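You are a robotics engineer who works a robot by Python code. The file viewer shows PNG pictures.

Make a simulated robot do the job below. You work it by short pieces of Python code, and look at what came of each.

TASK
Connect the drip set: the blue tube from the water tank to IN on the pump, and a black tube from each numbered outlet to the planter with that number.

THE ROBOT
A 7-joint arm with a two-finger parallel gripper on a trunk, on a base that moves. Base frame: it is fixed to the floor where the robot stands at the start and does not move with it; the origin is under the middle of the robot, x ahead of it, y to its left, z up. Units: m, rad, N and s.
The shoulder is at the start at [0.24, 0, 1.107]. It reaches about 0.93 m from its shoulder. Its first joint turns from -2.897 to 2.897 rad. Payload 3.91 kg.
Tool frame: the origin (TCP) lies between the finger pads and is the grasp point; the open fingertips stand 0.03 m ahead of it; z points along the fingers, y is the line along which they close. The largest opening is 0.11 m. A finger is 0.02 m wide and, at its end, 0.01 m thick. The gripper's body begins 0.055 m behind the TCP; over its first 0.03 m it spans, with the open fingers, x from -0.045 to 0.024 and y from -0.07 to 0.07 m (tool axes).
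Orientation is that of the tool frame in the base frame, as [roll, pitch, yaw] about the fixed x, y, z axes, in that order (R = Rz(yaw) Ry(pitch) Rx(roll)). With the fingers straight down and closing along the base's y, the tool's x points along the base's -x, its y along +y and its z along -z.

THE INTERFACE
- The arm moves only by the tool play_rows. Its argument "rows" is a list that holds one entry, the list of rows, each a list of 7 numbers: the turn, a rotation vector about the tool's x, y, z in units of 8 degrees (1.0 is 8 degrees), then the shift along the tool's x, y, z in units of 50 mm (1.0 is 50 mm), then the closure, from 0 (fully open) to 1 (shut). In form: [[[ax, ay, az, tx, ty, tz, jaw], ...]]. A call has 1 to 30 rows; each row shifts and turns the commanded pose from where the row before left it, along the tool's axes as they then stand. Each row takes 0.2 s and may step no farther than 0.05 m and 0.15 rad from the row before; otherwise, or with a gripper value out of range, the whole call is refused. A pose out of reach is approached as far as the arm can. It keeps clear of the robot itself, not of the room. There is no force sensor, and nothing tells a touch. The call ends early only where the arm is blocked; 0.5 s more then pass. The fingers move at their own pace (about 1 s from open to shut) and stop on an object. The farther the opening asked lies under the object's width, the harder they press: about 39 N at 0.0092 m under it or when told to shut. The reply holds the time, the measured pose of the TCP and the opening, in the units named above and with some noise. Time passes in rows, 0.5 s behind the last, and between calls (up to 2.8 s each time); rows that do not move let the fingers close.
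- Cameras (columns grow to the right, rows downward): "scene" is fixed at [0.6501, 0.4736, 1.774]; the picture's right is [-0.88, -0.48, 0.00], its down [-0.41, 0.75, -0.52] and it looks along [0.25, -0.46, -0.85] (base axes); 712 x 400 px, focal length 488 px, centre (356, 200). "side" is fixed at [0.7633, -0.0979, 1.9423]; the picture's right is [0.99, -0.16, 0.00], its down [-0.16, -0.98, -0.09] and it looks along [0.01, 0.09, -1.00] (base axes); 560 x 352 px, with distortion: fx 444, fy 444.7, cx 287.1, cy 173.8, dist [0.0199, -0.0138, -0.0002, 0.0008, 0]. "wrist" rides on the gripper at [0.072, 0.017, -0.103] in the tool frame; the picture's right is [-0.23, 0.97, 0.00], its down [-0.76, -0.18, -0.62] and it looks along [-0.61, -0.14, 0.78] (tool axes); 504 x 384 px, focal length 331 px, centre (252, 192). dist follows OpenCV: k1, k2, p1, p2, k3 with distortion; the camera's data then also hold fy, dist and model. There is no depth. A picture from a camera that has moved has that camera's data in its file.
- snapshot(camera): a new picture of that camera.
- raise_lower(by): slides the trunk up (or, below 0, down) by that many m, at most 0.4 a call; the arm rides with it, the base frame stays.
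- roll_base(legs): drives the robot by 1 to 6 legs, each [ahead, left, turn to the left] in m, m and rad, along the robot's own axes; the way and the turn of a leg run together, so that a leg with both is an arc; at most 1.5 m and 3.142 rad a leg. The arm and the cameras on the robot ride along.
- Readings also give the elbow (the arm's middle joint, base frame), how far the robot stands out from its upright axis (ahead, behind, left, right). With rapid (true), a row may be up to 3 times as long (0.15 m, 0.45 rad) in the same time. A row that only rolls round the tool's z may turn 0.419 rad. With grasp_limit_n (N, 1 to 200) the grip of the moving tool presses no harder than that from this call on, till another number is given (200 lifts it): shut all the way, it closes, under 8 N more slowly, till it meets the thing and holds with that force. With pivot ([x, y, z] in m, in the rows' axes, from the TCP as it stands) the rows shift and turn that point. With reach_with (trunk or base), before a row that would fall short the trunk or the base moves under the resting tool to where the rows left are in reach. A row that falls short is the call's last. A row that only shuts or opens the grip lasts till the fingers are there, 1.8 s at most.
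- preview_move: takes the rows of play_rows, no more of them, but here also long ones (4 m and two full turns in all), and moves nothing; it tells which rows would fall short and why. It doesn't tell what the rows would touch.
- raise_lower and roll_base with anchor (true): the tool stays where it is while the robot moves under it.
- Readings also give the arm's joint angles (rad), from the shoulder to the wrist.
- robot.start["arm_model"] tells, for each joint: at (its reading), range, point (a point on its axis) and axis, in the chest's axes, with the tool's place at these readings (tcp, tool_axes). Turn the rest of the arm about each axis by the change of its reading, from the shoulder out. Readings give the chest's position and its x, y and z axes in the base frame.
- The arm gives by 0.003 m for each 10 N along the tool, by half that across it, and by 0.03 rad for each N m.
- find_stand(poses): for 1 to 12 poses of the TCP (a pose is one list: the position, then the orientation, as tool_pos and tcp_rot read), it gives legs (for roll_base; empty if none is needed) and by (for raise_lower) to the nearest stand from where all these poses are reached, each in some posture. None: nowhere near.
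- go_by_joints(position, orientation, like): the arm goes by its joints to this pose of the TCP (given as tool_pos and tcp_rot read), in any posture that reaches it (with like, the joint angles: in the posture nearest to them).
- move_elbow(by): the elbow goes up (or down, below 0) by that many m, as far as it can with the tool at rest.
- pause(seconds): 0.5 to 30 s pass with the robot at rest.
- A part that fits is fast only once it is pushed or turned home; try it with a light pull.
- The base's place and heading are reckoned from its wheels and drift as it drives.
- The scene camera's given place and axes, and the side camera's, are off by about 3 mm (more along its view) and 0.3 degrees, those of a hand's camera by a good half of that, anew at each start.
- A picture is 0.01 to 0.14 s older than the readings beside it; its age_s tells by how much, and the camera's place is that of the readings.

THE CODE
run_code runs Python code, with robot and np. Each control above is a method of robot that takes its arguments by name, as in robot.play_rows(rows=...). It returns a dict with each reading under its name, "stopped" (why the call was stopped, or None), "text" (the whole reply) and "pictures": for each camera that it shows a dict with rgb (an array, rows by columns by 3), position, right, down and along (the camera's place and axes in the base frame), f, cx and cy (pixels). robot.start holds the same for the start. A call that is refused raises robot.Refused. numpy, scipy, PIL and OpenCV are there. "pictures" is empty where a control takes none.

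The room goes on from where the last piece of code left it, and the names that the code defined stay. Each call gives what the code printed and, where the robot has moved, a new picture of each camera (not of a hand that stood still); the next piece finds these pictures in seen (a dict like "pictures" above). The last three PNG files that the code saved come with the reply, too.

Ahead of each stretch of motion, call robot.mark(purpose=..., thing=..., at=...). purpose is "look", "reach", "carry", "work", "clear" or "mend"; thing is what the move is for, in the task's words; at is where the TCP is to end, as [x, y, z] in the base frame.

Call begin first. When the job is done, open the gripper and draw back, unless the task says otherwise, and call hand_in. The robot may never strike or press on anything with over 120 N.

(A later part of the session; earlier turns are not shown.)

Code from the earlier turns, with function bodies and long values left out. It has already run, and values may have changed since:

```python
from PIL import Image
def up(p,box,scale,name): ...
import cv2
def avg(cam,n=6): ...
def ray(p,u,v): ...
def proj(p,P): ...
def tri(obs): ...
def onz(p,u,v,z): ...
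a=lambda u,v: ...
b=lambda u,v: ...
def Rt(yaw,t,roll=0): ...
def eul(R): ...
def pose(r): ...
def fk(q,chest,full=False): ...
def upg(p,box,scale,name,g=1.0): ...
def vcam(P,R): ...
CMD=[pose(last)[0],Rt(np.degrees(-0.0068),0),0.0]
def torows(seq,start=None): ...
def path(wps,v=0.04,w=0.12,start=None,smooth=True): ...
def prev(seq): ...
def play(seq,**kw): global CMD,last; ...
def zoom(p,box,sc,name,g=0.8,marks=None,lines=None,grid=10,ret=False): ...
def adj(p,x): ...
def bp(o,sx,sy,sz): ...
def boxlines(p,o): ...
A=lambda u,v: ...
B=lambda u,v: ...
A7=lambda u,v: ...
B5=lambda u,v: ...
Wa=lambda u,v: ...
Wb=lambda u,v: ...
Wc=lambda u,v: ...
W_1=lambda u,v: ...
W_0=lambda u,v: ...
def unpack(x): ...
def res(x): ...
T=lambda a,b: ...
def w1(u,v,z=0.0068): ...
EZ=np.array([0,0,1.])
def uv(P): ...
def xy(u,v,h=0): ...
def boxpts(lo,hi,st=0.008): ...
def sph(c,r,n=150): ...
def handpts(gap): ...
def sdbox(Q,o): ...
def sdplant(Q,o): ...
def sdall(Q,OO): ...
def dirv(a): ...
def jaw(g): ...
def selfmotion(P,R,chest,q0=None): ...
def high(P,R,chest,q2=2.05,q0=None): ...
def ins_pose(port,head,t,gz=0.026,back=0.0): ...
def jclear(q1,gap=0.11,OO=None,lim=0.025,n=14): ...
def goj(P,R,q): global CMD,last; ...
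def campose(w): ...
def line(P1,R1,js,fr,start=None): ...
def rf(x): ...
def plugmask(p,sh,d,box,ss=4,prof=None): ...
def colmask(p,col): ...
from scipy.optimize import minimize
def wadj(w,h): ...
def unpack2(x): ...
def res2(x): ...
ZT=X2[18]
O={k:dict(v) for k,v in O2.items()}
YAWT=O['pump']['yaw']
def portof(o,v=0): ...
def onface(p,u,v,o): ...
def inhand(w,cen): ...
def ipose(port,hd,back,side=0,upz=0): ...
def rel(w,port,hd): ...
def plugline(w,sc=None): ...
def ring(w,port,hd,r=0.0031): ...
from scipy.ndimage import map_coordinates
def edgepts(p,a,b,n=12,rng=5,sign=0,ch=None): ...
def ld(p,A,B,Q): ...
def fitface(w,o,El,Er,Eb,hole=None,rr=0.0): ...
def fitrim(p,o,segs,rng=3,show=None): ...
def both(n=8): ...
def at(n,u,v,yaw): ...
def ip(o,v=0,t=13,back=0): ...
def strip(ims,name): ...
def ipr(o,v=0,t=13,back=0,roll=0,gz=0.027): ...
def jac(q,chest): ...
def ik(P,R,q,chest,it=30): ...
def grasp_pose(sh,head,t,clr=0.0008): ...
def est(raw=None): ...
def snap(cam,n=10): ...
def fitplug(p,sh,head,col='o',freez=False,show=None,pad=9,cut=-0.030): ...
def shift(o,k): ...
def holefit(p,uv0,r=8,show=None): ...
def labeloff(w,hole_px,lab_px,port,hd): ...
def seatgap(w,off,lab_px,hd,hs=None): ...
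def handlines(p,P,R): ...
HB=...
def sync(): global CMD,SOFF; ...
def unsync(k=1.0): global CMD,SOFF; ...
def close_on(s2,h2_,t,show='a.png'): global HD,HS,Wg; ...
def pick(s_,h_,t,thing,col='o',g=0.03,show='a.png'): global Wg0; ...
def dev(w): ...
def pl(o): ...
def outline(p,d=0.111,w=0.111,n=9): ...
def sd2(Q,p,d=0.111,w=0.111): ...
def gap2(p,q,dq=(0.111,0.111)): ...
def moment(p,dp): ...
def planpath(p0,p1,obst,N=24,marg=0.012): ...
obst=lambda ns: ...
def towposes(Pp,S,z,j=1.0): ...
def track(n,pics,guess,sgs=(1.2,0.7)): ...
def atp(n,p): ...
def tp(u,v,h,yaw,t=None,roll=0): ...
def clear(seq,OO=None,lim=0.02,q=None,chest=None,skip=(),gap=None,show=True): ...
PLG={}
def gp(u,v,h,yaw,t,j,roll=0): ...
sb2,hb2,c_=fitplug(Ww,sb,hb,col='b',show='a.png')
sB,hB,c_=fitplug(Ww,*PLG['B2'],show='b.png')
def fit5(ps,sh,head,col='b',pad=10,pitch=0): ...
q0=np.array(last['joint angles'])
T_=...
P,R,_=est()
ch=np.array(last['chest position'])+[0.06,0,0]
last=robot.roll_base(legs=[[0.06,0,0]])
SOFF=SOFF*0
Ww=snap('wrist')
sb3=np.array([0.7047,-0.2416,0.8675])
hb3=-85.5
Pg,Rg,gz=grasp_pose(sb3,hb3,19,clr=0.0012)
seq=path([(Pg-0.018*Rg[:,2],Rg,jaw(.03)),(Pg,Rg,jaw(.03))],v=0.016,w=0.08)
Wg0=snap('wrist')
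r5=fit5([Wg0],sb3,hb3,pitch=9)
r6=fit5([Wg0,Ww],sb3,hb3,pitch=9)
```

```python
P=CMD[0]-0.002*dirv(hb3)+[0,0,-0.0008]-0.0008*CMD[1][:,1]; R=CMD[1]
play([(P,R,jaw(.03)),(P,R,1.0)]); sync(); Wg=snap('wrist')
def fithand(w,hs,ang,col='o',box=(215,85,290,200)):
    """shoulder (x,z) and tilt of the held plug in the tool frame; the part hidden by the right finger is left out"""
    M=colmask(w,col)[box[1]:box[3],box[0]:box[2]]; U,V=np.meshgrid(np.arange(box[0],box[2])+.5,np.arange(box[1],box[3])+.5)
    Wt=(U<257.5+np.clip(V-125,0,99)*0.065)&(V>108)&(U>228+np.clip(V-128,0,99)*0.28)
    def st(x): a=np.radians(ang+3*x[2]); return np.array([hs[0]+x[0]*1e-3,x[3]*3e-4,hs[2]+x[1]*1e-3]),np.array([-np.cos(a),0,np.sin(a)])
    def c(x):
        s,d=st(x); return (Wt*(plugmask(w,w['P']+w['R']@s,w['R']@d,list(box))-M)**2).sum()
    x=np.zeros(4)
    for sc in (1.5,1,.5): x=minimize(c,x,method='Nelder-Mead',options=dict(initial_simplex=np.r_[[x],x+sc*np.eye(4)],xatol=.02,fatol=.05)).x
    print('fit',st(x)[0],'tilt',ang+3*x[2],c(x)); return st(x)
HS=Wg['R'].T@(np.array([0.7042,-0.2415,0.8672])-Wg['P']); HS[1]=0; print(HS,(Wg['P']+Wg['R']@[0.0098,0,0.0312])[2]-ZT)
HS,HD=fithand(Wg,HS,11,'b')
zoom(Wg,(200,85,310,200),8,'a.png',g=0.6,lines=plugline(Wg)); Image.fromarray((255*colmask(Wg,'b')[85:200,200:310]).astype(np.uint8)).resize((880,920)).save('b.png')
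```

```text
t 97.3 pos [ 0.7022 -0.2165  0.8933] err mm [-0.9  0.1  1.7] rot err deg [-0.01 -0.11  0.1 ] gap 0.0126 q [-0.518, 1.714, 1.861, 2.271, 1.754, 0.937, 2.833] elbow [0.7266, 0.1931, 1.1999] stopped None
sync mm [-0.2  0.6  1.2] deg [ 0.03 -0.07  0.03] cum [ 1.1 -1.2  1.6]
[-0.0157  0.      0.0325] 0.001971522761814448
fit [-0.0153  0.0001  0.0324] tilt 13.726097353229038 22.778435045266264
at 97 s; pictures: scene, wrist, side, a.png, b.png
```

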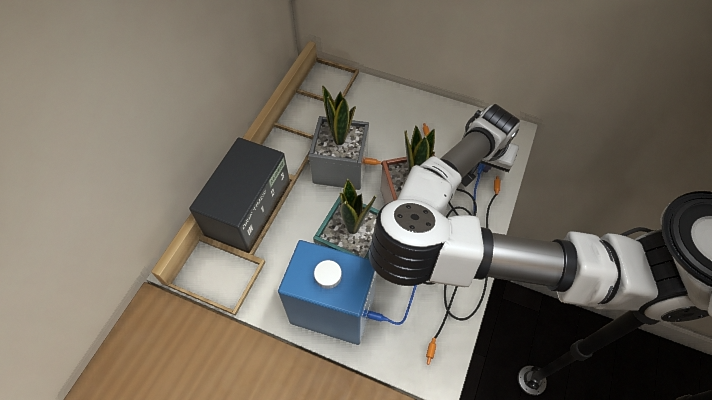

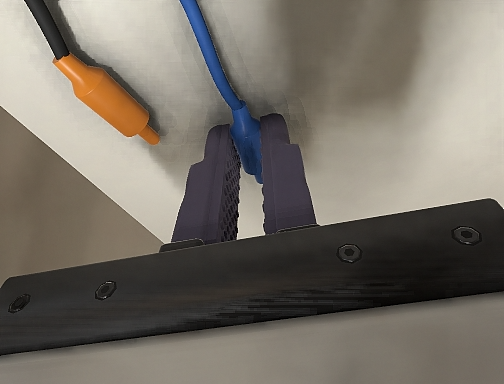

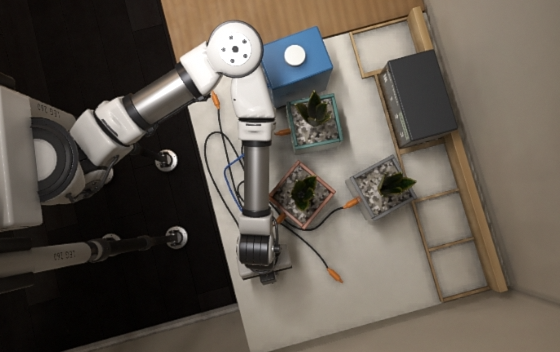

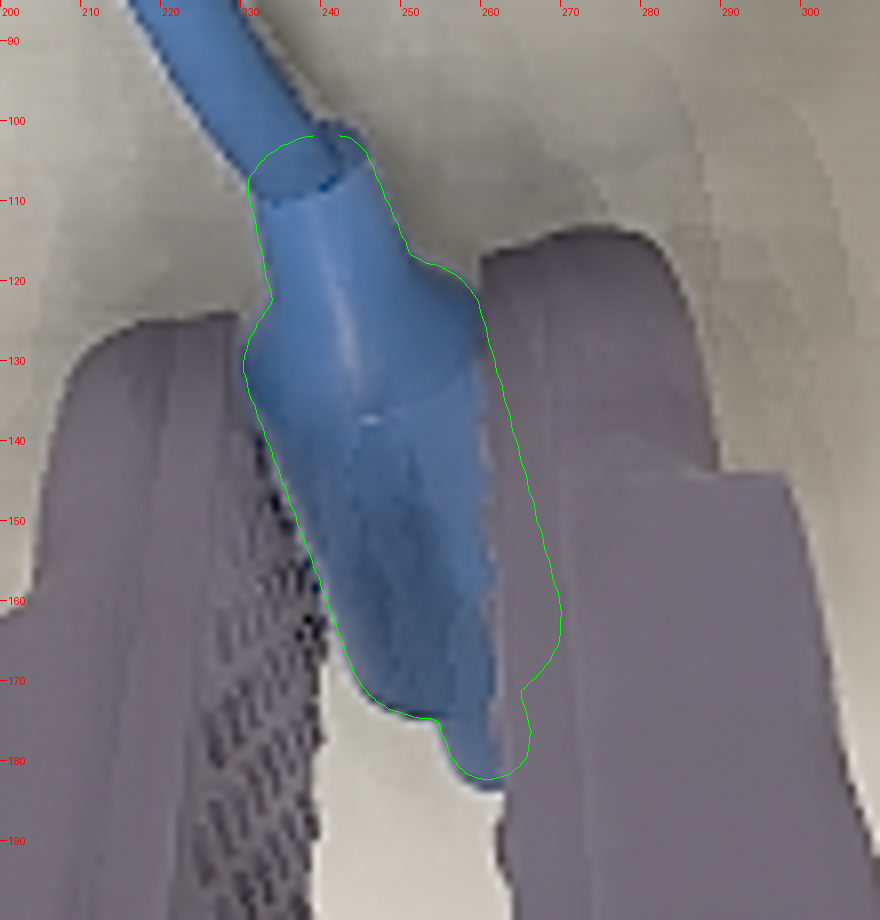

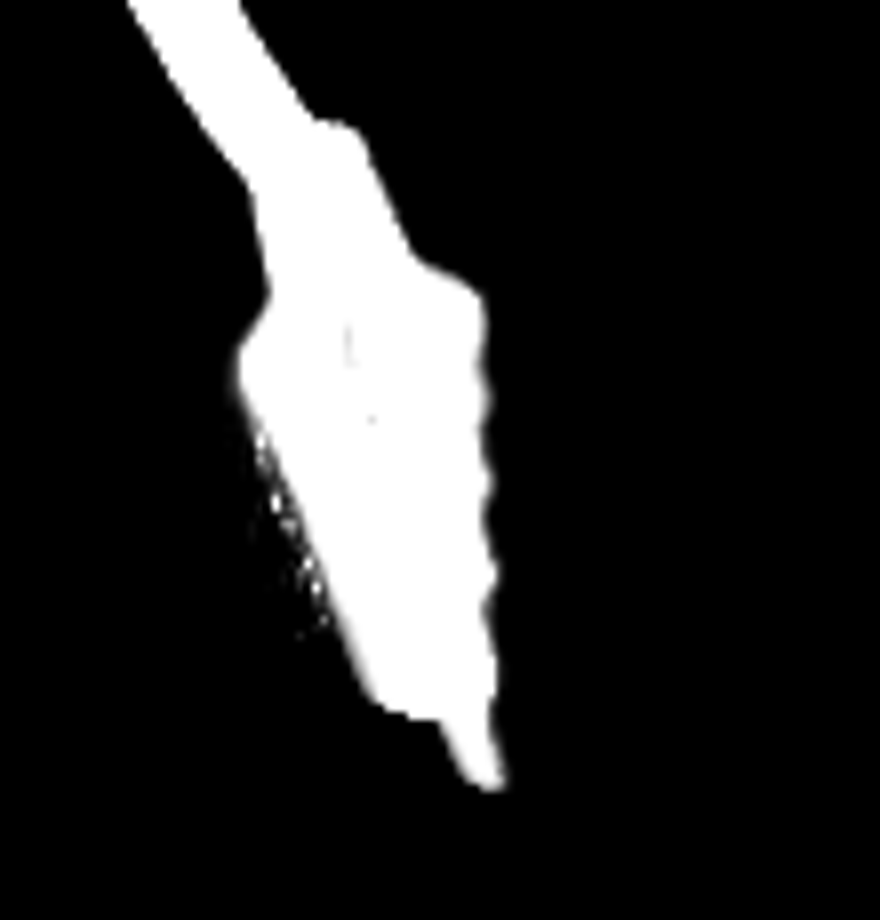

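```python
a_=np.radians(11); HD=np.array([-np.cos(a_),0,np.sin(a_)]); HS=np.array([-0.0155,0,0.0322])
zoom(Wg,(200,85,310,200),6,'a.png',g=0.6,lines=plugline(Wg))
S0=uv(CMD[0]+CMD[1]@HS); print(S0)
def wpsIN(roll=15): return [tp(S0[0]-0.002,S0[1]+0.012,0.05,-84,15),tp(-0.38,-0.22,0.125,-60,11),tp(-0.35,-0.07,0.185,-26,6),tp(-0.29,0.055,0.21,-4,6),tp(-0.18,0.075,0.215,0,8),tp(-0.065,0.076,0.195,0,11,roll*.5),tp(-0.04,0.076,0.125,0,11,roll),tp(-0.033,0.076,0.043,0,11,roll)]
for roll in (10,15,20):
    seq=path(wpsIN(roll),v=0.04); print(len(seq)); clear(seq,gap=0.013,lim=0.025)
seq=path(wpsIN(15),v=0.04); prev(seq)
```

```text
[-0.3841 -0.314   0.0093]
23
clear mm: {'forearm-redplant': (22, 0), 'rail-redplant': (25, 5), 'fingers-greenplant': (3, 15), 'rail-greenplant': (25, 17), 'cam-greenplant': (15, 19), 'wrist-greenplant': (17, 22), 'cam-tank': (3, 22), 'forearm-greenplant': (16, 22)} ik 0.0002 q [-0.9   1.69  1.77  1.52  1.7   1.34  2.41] max q4,q7 2.48 2.76 elbow [0.6471 0.3064 1.1933]
23
clear mm: {'forearm-redplant': (22, 0), 'rail-redplant': (25, 5), 'fingers-greenplant': (3, 15), 'rail-greenplant': (24, 16), 'cam-greenplant': (7, 19), 'wrist-greenplant': (13, 22), 'cam-tank': (14, 22), 'forearm-greenplant': (5, 22)} ik 0.0002 q [-0.86  1.71  1.81  1.52  1.75  1.38  2.37] max q4,q7 2.48 2.76 elbow [0.6566 0.2959 1.1996]
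23
clear mm: {'forearm-redplant': (22, 0), 'rail-redplant': (25, 5), 'fingers-greenplant': (3, 15), 'rail-greenplant': (22, 16), 'cam-greenplant': (-2, 19), 'wrist-greenplant': (13, 22), 'forearm-greenplant': (-6, 22), 'boss-pump': (23, 22), 'cam-tank': (24, 22)} ik 0.0002 q [-0.81  1.72  1.84  1.52  1.79  1.42  2.34] max q4,q7 2.48 2.76 elbow [0.6661 0.2848 1.2035]
23 rows: every row is in reach
at 97 s; pictures: scene, wrist, side, a.png
```

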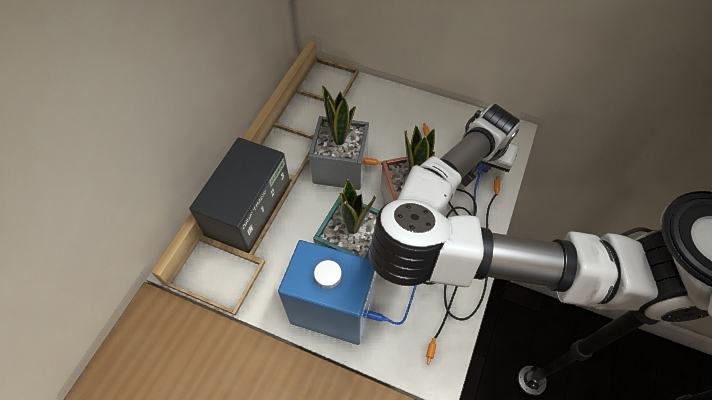

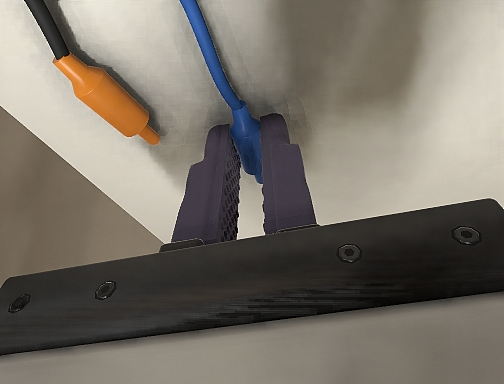

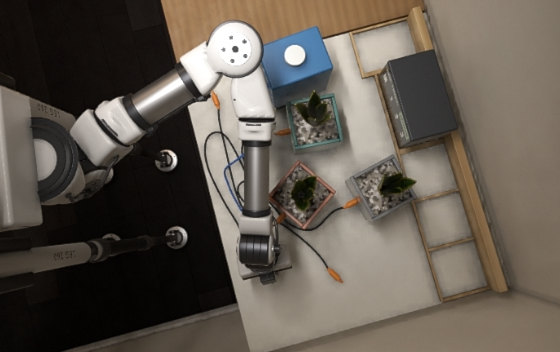

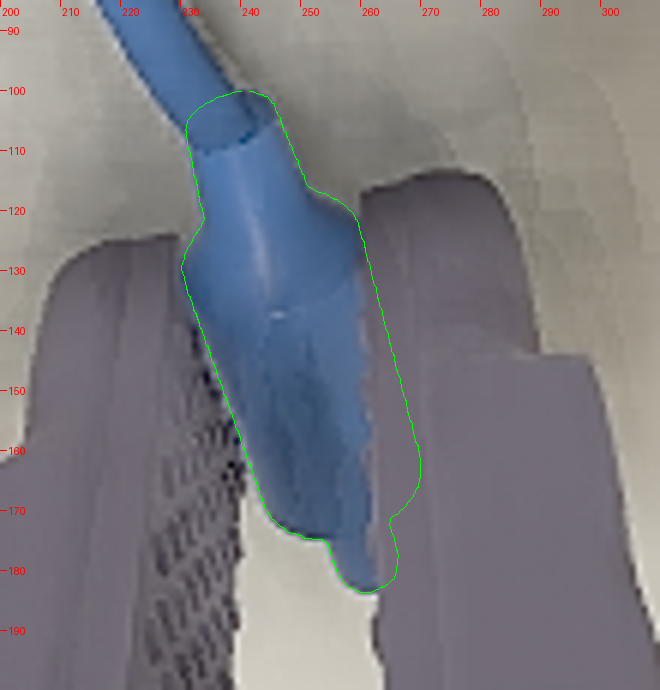

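```python
unsync(1.0)
w1=[tp(S0[0]-0.002,S0[1]+0.012,0.05,-84,15),tp(-0.385,-0.22,0.125,-60,11),tp(-0.36,-0.07,0.185,-26,6),tp(-0.30,0.075,0.21,-2,6)]
seq=path(w1,v=0.04); print(len(seq)); clear(seq,gap=0.013,lim=0.025)
portIN=portof(O['pump'],.069); print(portIN)
robot.mark(purpose="carry",thing="blue tube to IN on the pump",at=ipr(O['pump'],.069,11,0,14)[0].tolist())
play(seq); pics=both(4); zoom(pics['side'],(180,40,400,300),4,'a.png',g=0.7); zoom(pics['scene'],(280,120,560,380),4,'b.png',g=0.7)
```

```text
14
clear mm: {'fingers-table': (25, 0), 'forearm-redplant': (22, 0)} ik 0.0002 q [-1.54  1.85  1.24  2.29  1.22  1.55  2.27] max q4,q7 2.5 2.76 elbow [0.4396 0.3898 1.2693]
[1.0491 0.1781 0.8977]
t 100.7 pos [0.7335 0.1496 1.0971] err mm [ 2.2 -3.5 -1.5] rot err deg [0.19 0.17 0.26] gap 0.0126 q [-1.534, 1.836, 1.241, 2.293, 1.237, 1.571, 2.251] elbow [0.4452, 0.3893, 1.2642] stopped None
at 101 s; pictures: scene, wrist, side, a.png, b.png
```

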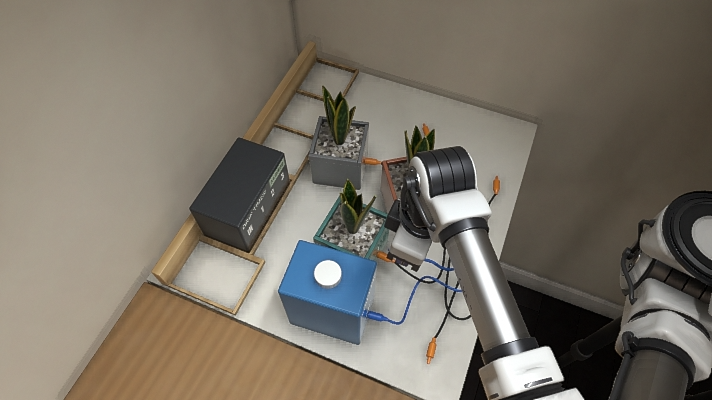

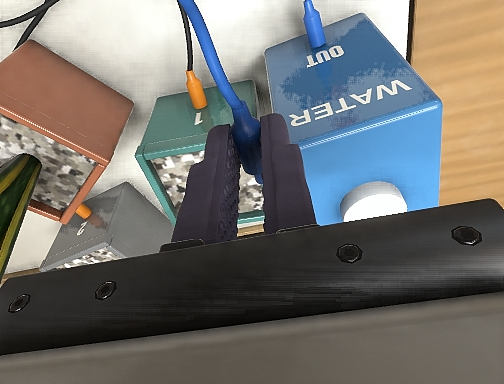

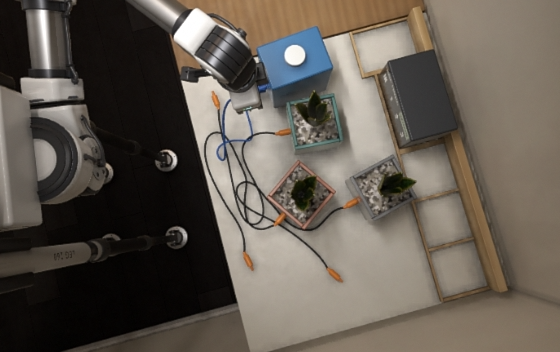

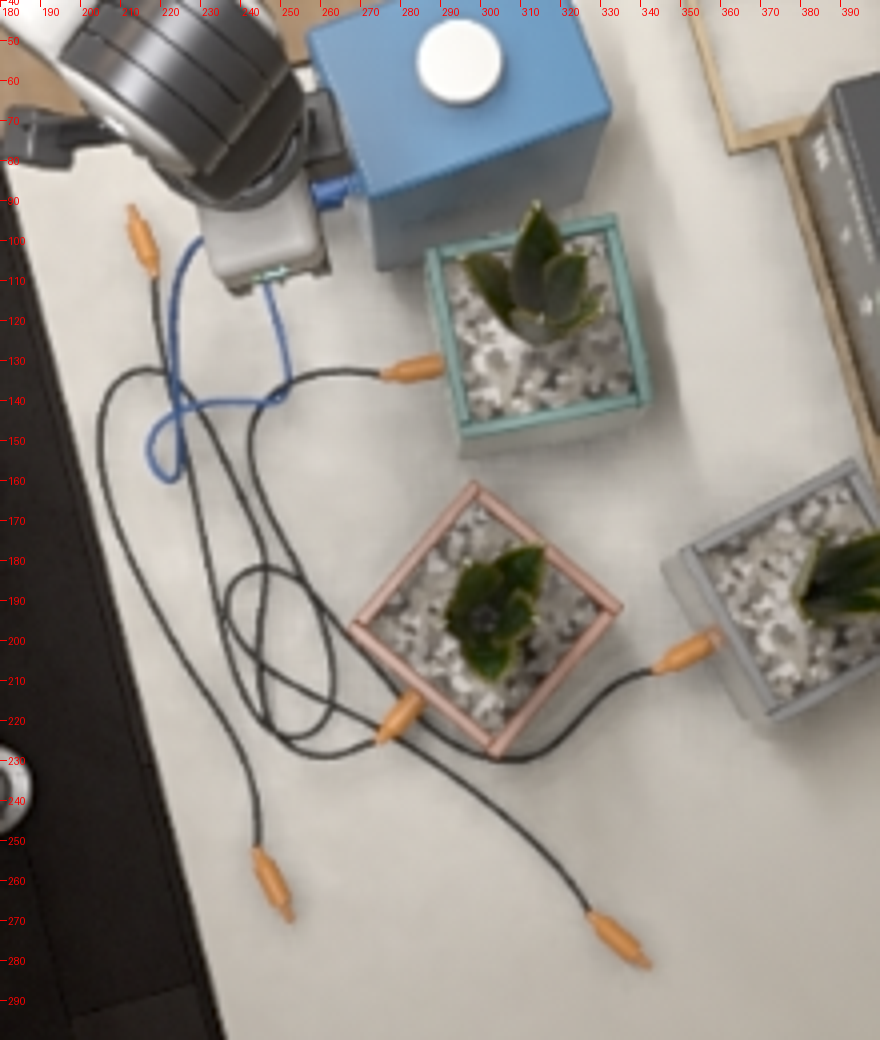

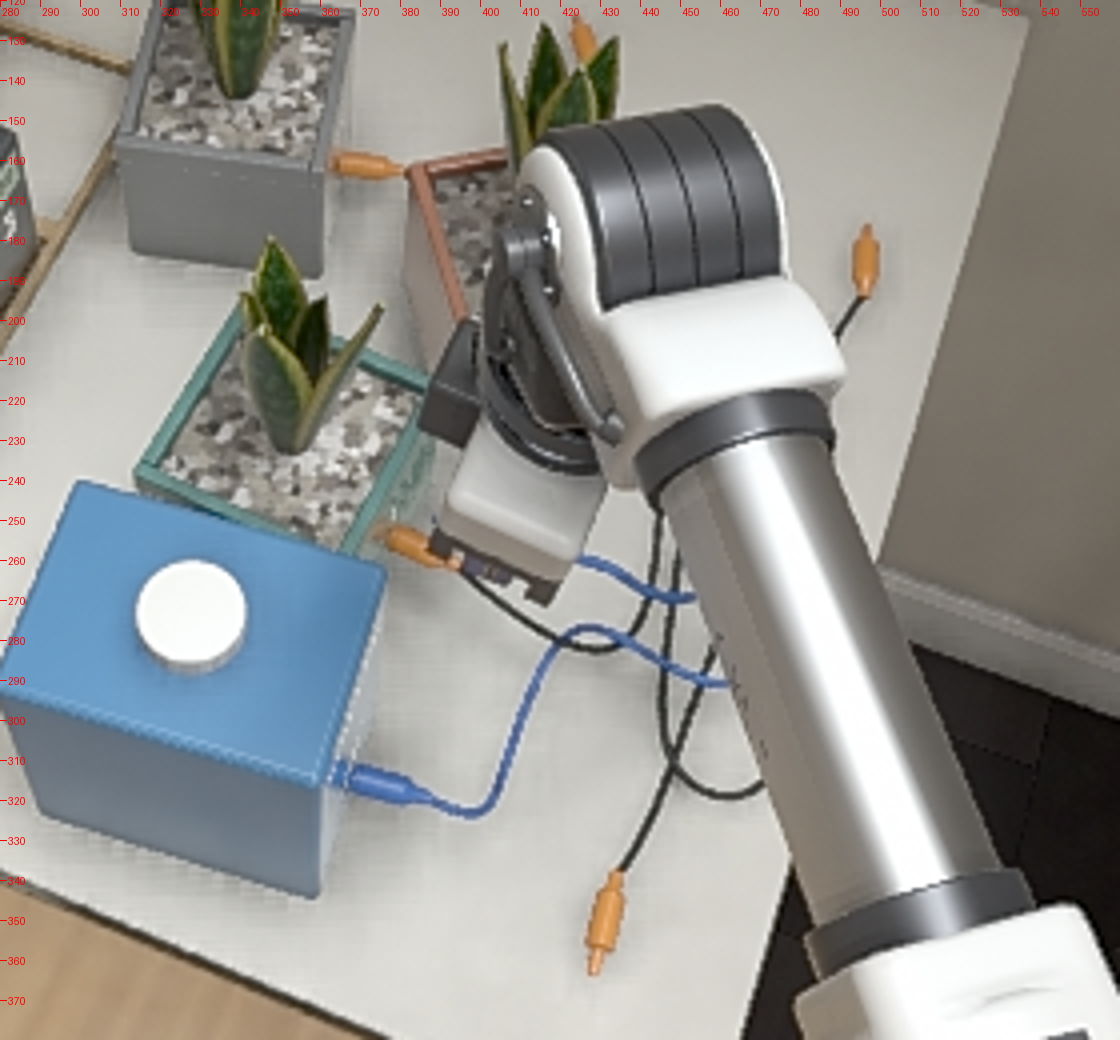

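```python
w2=[tp(-0.19,0.084,0.215,0,7),tp(-0.085,0.08,0.205,0,9,3),tp(-0.045,0.077,0.165,0,11,8),tp(-0.036,0.076,0.11,0,11,13)]
seq=path(w2,v=0.032); print(len(seq)); q=clear(seq,gap=0.013,lim=0.025)
clear(path([tp(-0.032,0.076,0.043,0,11,13)],v=.03,start=seq[-1]),q=q,gap=.013,lim=.025)
play(seq); pics=both(4); zoom(pics['side'],(200,20,440,260),4,'a.png',g=0.7); zoom(pics['scene'],(200,130,480,380),4,'b.png',g=0.7); Wa=snap('wrist'); zoom(Wa,(100,0,400,240),4,'c.png',g=.6,lines=plugline(Wa))
```

```text
11
clear mm: {'fingers-greenplant': (12, 3), 'cam-greenplant': (13, 10)} ik 0.0 q [-0.89  1.77  1.7   1.53  1.66  1.45  2.42] max q4,q7 2.24 2.47 elbow [0.6445 0.3015 1.2287]
clear mm: {'cam-greenplant': (17, 0), 'wrist-greenplant': (15, 2), 'cam-tank': (10, 2), 'forearm-greenplant': (10, 2)} ik 0.0 q [-0.87  1.69  1.79  1.51  1.74  1.37  2.39] max q4,q7 1.53 2.41 elbow [0.653  0.3    1.1944]
t 103.3 pos [0.9918 0.174  0.9987] err mm [-0.2  1.1  2.6] rot err deg [-0.07 -0.12 -0.02] gap 0.0126 q [-0.904, 1.77, 1.695, 1.531, 1.665, 1.461, 2.419] elbow [0.6447, 0.3029, 1.2273] stopped None
at 103 s; pictures: scene, wrist, side, a.png, b.png, c.png
```

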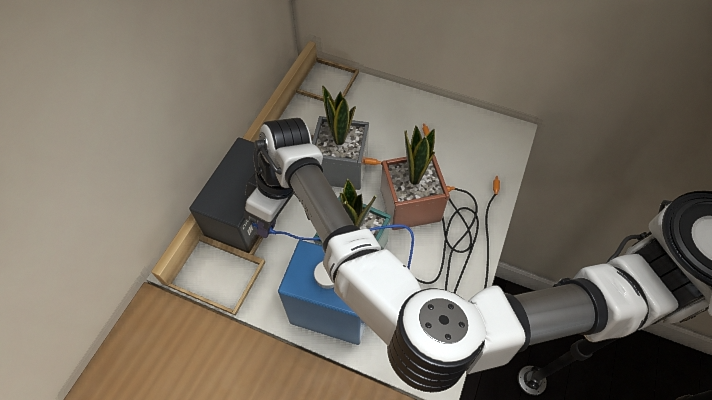

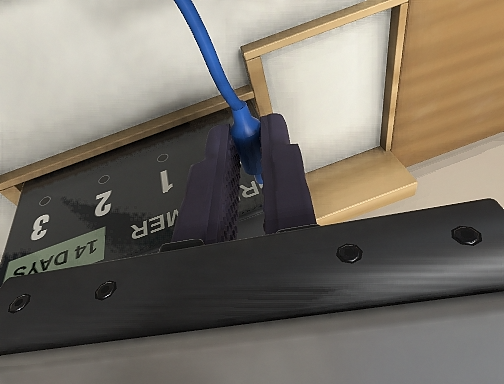

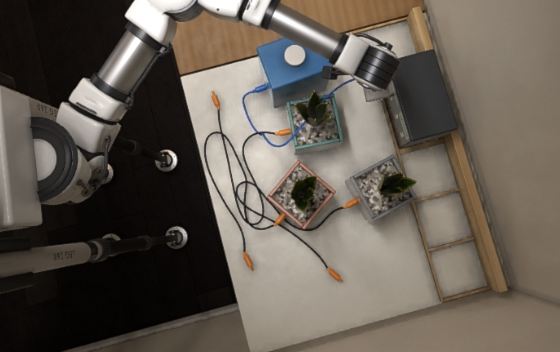

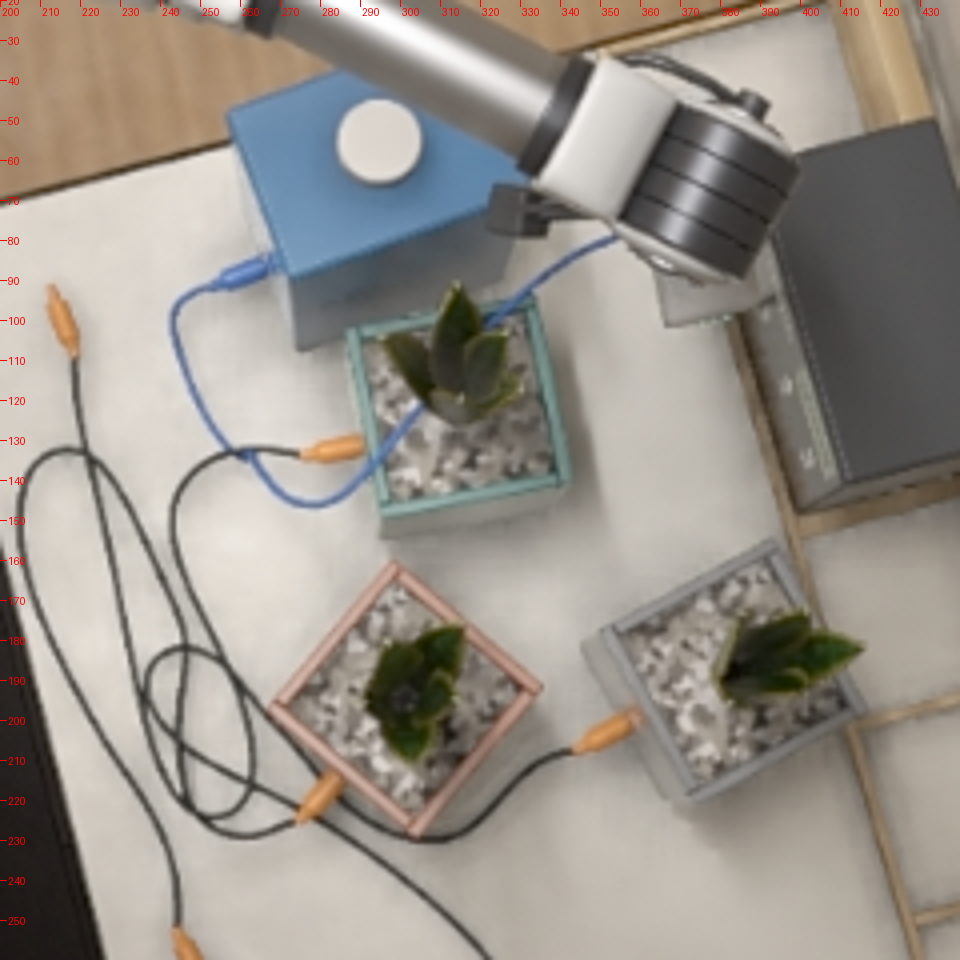

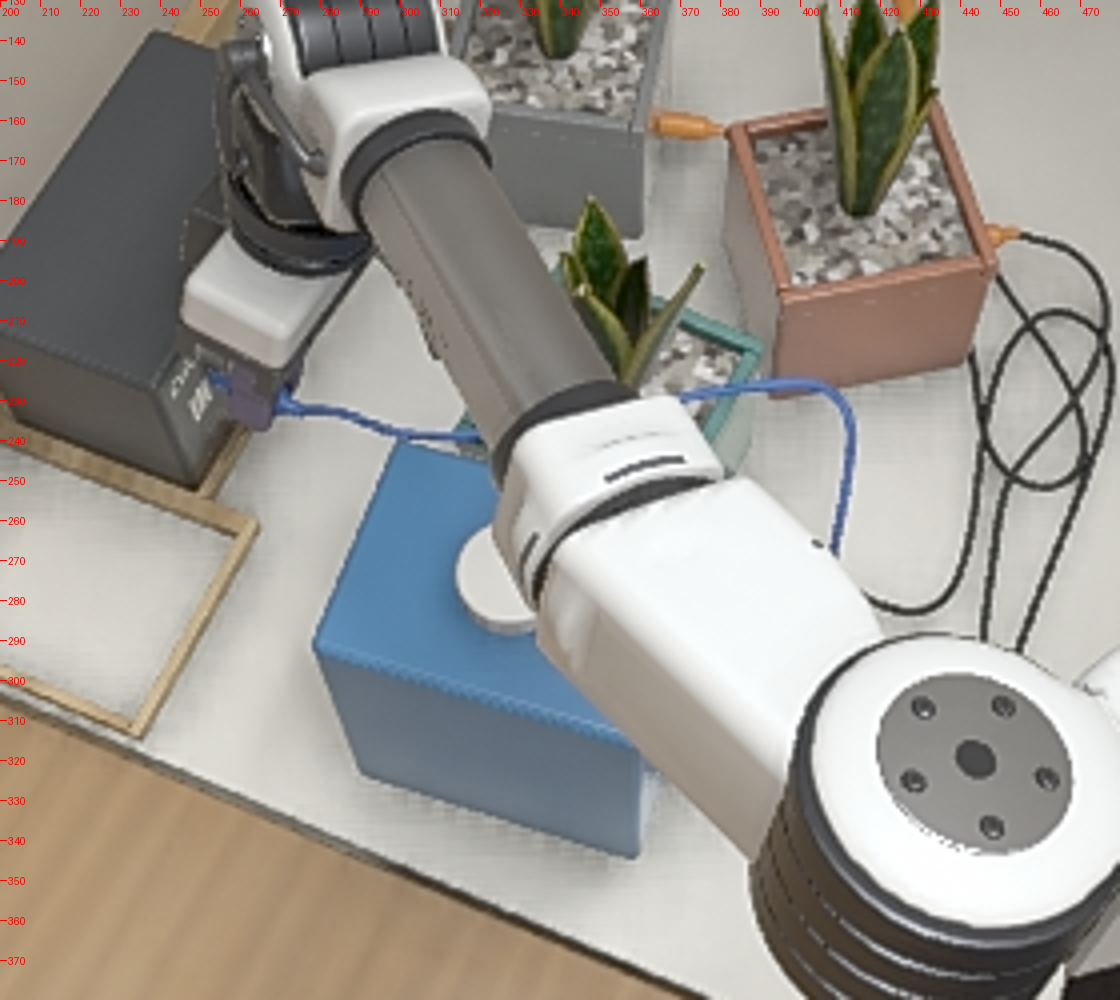

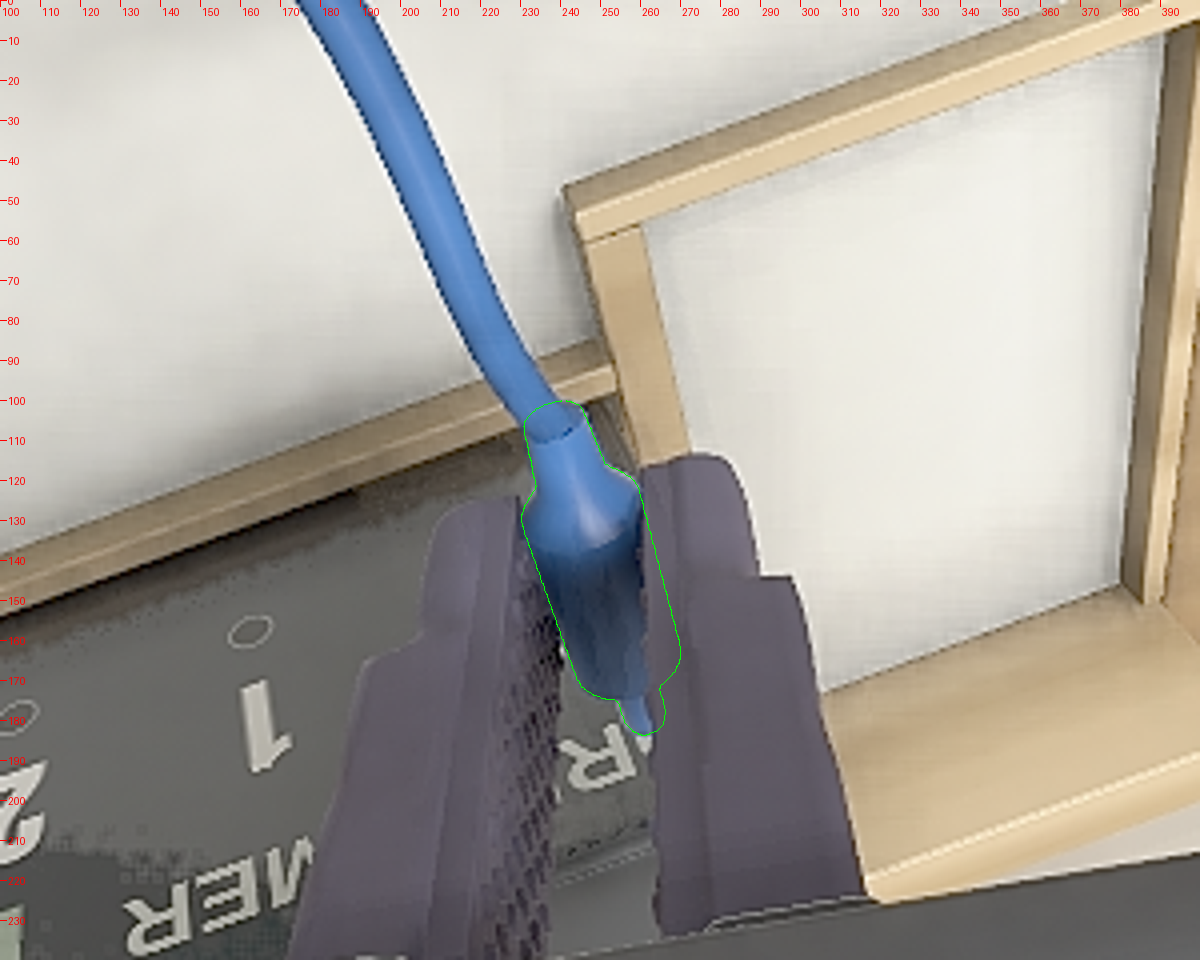

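```python
def ringfit(p,uv0,r=8):
    x=np.asarray(p['rgb'],float).mean(2); u0,v0=uv0; ang=np.linspace(0,2*np.pi,32,endpoint=False)
    for it in range(3):
        pts=[]
        for a_ in ang:
            rr=np.arange(2,r,.1); pr=map_coordinates(x,[v0+rr*np.sin(a_)-.5,u0+rr*np.cos(a_)-.5],order=3,prefilter=False)
            k=rr[np.argmax(pr)]; pts.append([u0+k*np.cos(a_),v0+k*np.sin(a_)])
        (u0,v0),ax_,_=cv2.fitEllipse(np.array(pts,np.float32))
    return np.array([u0,v0]),ax_
HP={}
for k,px in {1:(162.5,158),2:(104,179),3:(45,201)}.items():
    c,ax_=ringfit(Wa,px); HP[k]=[(Wa,*c)]; print(k,c,ax_,uv(onface(Wa,*c,O['pump'])[0]),uv(onz(Wa,*c,0.8977)))
zoom(Wa,(0,100,260,300),4,'a.png',g=.7,marks=[v[0][1:] for v in HP.values()],lines=boxlines(Wa,O['pump']))
print(uv(Wa['position']))
```

```text
1 [162.6745 157.9838] (6.653713703155518, 10.904297828674316) [0.     0.018  0.0344] [-0.0039  0.0194  0.0395]
2 [103.9493 179.5241] (6.471858978271484, 11.610605239868164) [-0.     -0.0274  0.0345] [-0.0039 -0.025   0.0395]
3 [ 45.0319 201.0907] (6.162017345428467, 12.316438674926758) [ 0.     -0.0729  0.0346] [-0.0038 -0.0693  0.0395]
[-0.15    0.0688  0.2297]
at 103 s; pictures: a.png
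```

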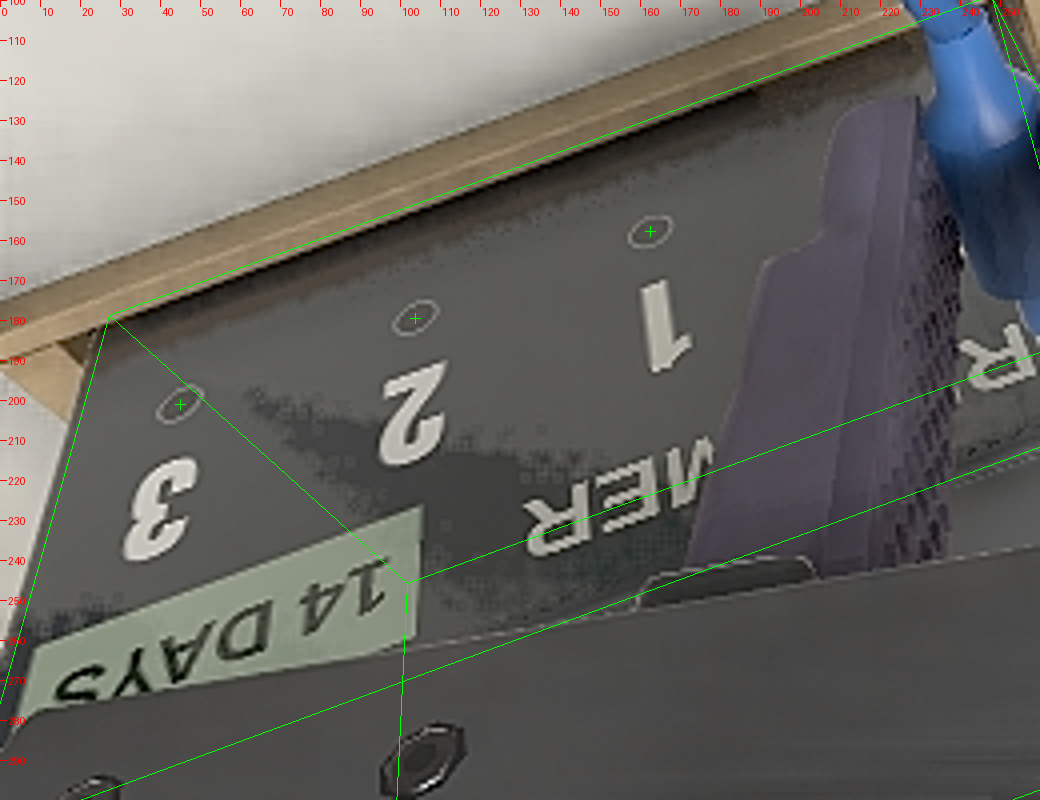

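```python
hd=np.degrees(YAWT); f=dirv(hd); l=dirv(hd+90)
for roll in (10,11.5,13):
  for u in (-0.031,-0.035):
    seq=path([tp(u,0.0705,0.041,0,11,roll)],v=.022); print(roll,u,end=' '); clear(seq,gap=.013,lim=.03)
P,R,_=tp(-0.032,0.0705,0.041,0,11,12); vc=vcam(P,R); print(proj(dict(Wa,**{k:vc[k] for k in('position','right','down','along')}),xy(-0.0039,0.0638,0.0395)))
print(HB.keys())
```

```text
10 -0.031 clear mm: {'cam-greenplant': (15, 0), 'wrist-greenplant': (17, 3), 'cam-tank': (9, 3), 'forearm-greenplant': (13, 3), 'boss-pump': (25, 3)} ik 0.0001 q [-0.88  1.66  1.76  1.51  1.73  1.36  2.4 ] max q4,q7 1.53 2.41 elbow [0.6502 0.3038 1.1869]
10 -0.035 clear mm: {'cam-greenplant': (15, 0), 'wrist-greenplant': (13, 3), 'cam-tank': (8, 3), 'forearm-greenplant': (11, 3), 'boss-pump': (28, 3)} ik 0.0001 q [-0.89  1.66  1.76  1.53  1.73  1.36  2.39] max q4,q7 1.53 2.41 elbow [0.6478 0.306  1.1876]
11.5 -0.031 clear mm: {'cam-greenplant': (15, 0), 'wrist-greenplant': (16, 3), 'cam-tank': (12, 3), 'forearm-greenplant': (10, 3), 'boss-pump': (24, 3)} ik 0.0001 q [-0.87  1.67  1.77  1.51  1.74  1.37  2.39] max q4,q7 1.53 2.41 elbow [0.653  0.3007 1.1891]
11.5 -0.035 clear mm: {'cam-greenplant': (14, 0), 'wrist-greenplant': (12, 3), 'cam-tank': (12, 3), 'forearm-greenplant': (8, 3), 'boss-pump': (27, 3)} ik 0.0001 q [-0.88  1.67  1.77  1.53  1.74  1.37  2.38] max q4,q7 1.53 2.41 elbow [0.6507 0.3029 1.1898]
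13 -0.031 clear mm: {'cam-greenplant': (14, 0), 'wrist-greenplant': (15, 3), 'cam-tank': (15, 2), 'forearm-greenplant': (7, 3), 'boss-pump': (23, 3)} ik 0.0002 q [-0.86  1.68  1.78  1.51  1.75  1.38  2.38] max q4,q7 1.53 2.41 elbow [0.6559 0.2975 1.1912]
13 -0.035 clear mm: {'cam-greenplant': (14, 0), 'wrist-greenplant': (11, 3), 'cam-tank': (15, 2), 'forearm-greenplant': (4, 3), 'boss-pump': (27, 3)} ik 0.0002 q [-0.87  1.68  1.78  1.53  1.75  1.38  2.37] max q4,q7 1.53 2.41 elbow [0.6536 0.2998 1.192 ]
[256.6046 199.4266]
dict_keys(['rail', 'boss', 'housing', 'wrist', 'cam'])
at 103 s; pictures: none, as the robot has not moved
```

```python
ROLL=11
P,R,_=tp(-0.032,0.0705,0.0405,0,11,ROLL)
play(path([(P,R,1.0)],v=.02)); Wb=snap('wrist'); dev(Wb); print(uv(Wb['P']+Wb['R']@HS))
zoom(Wb,(60,120,320,300),4,'a.png',g=.6,lines=plugline(Wb)+[ring(Wb,xy(-0.0039,v_,0.0395),hd,0.004) for v_ in (0.0638,0.0194,-0.025)])
zoom(Wb,(225,160,285,240),12,'b.png',g=.6)
```

```text
t 104.7 pos [0.9964 0.1688 0.928 ] err mm [-0.  -0.   1.2] rot err deg [ 0.25 -0.25  0.23] gap 0.0126 q [-0.888, 1.672, 1.772, 1.515, 1.737, 1.363, 2.388] elbow [0.652, 0.3032, 1.1897] stopped None
dev along,left,up mm [-0.4  0.8  0.8]
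[-0.0324  0.0715  0.0414]
at 105 s; pictures: scene, wrist, side, a.png, b.png
```

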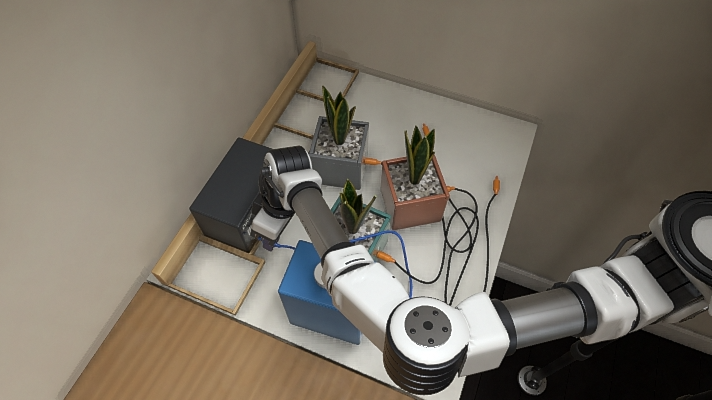

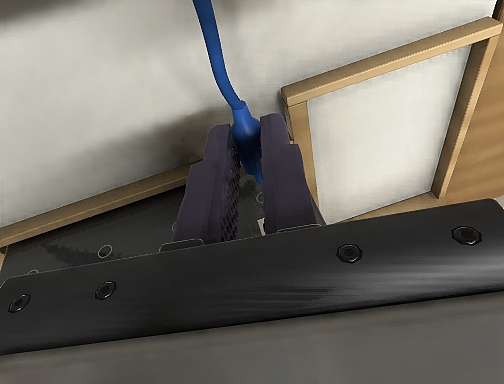

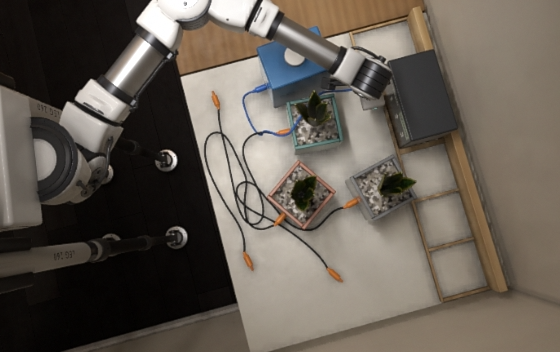

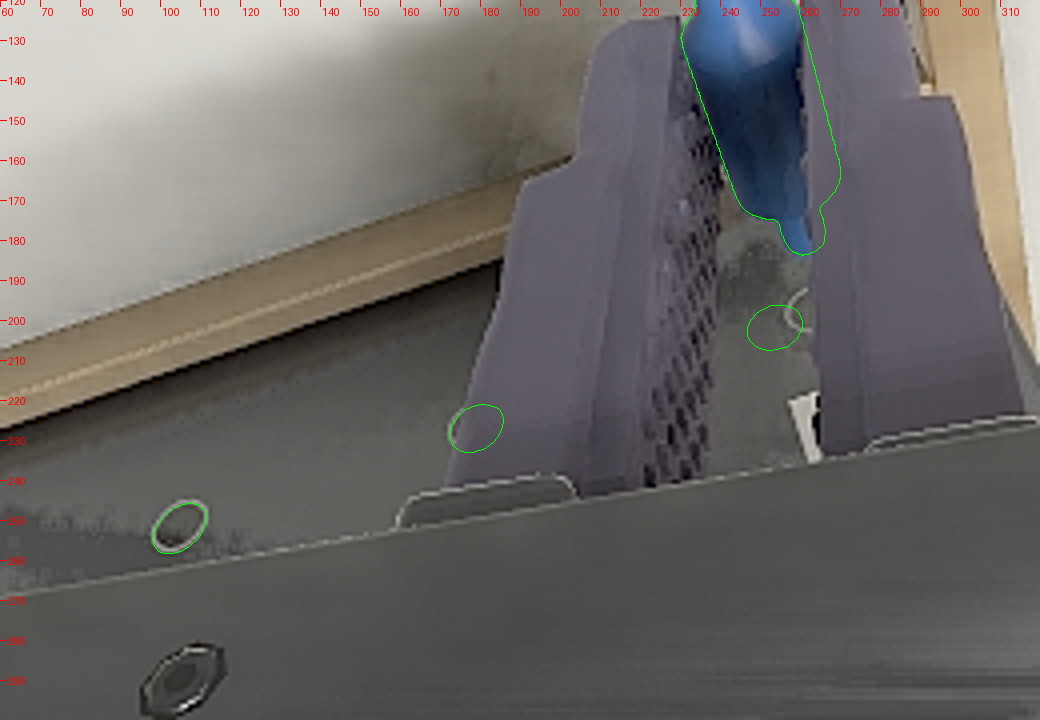

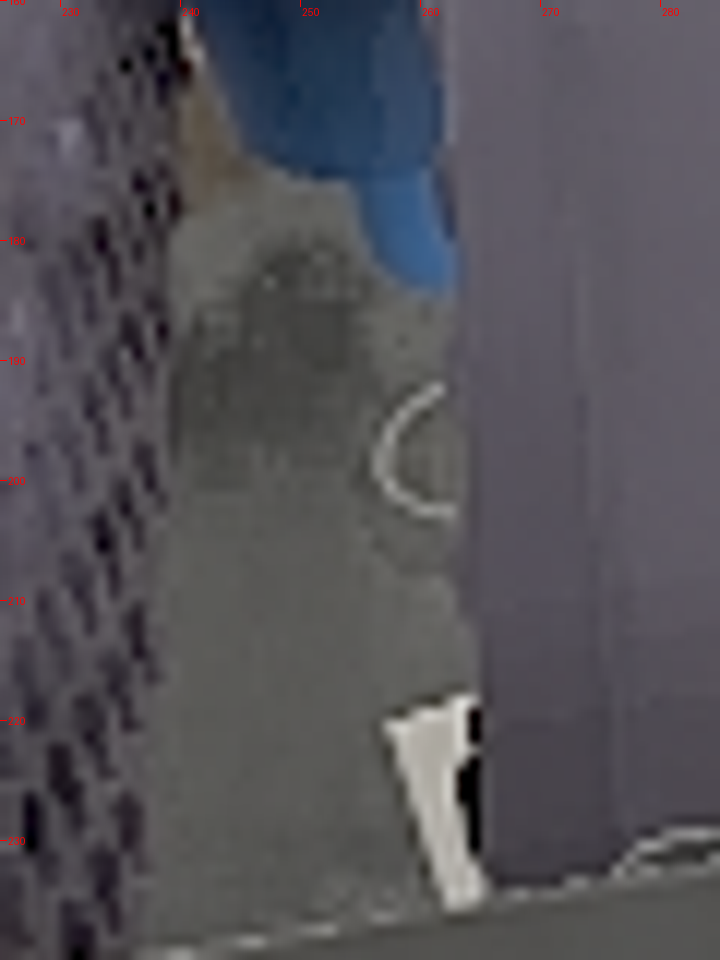

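```python
c,ax_=ringfit(Wb,(105,251.5),10); HP[2].append((Wb,*c)); P2,e=tri(HP[2]); print(uv(P2),e)
def ring3(w,port,hd,vis=lambda q:np.ones(len(q),bool),r=None,freer=False):
    x=cv2.GaussianBlur(np.asarray(w['rgb'],np.float32).mean(2),(0,0),0.6)
    def mk(z): return port+z[0]*1e-3*dirv(hd+90)+z[1]*1e-3*EZ, r+(z[2]*3e-4 if freer else 0)
    m=vis(ring(w,port,hd,r))
    def c(z):
        p_,r_=mk(z); q=ring(w,p_,hd,r_)[m]; return -map_coordinates(x,[q[:,1]-.5,q[:,0]-.5],order=1).mean()
    n=3 if freer else 2
    z=min([np.array([a,b,0][:n]) for a in np.arange(-1.5,1.6,.3) for b in np.arange(-1.5,1.6,.3)],key=c)
    z=minimize(c,z,method='Nelder-Mead',options=dict(initial_simplex=np.r_[[z],z+.3*np.eye(n)],xatol=.01,fatol=.01)).x
    return mk(z)
p2,RR=ring3(Wb,P2,hd,r=0.0042,freer=True); print(uv(p2),RR)
UF=uv(P2)[0]; q,d=ray(Wb,263.7,197.3); g=q+d*((P2-q)@f)/(d@f); print(uv(g))
pIN,_=ring3(Wb,g,hd,vis=lambda q:q[:,0]<261.5,r=RR); print('IN',uv(pIN))
zoom(Wb,(225,160,285,240),12,'b.png',g=.6,lines=[ring(Wb,pIN,hd,RR)]); rel(Wb,pIN,hd)
pics=both(4); zoom(pics['side'],(200,20,440,260),4,'a.png',g=0.7)
```

```text
[-0.0028 -0.0257  0.0381] [array([-0.,  0.]), array([0.1, 0. ])]
[-0.0028 -0.0257  0.0381] 0.003940043629338073
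[-0.0028  0.07    0.0378]
IN [-0.0028  0.0701  0.0378]
nose tip from hole mm: along -16.6 left 1.5 up 3.7 | heading err 0.22 pitch 0.16
at 105 s; pictures: b.png, a.png
```

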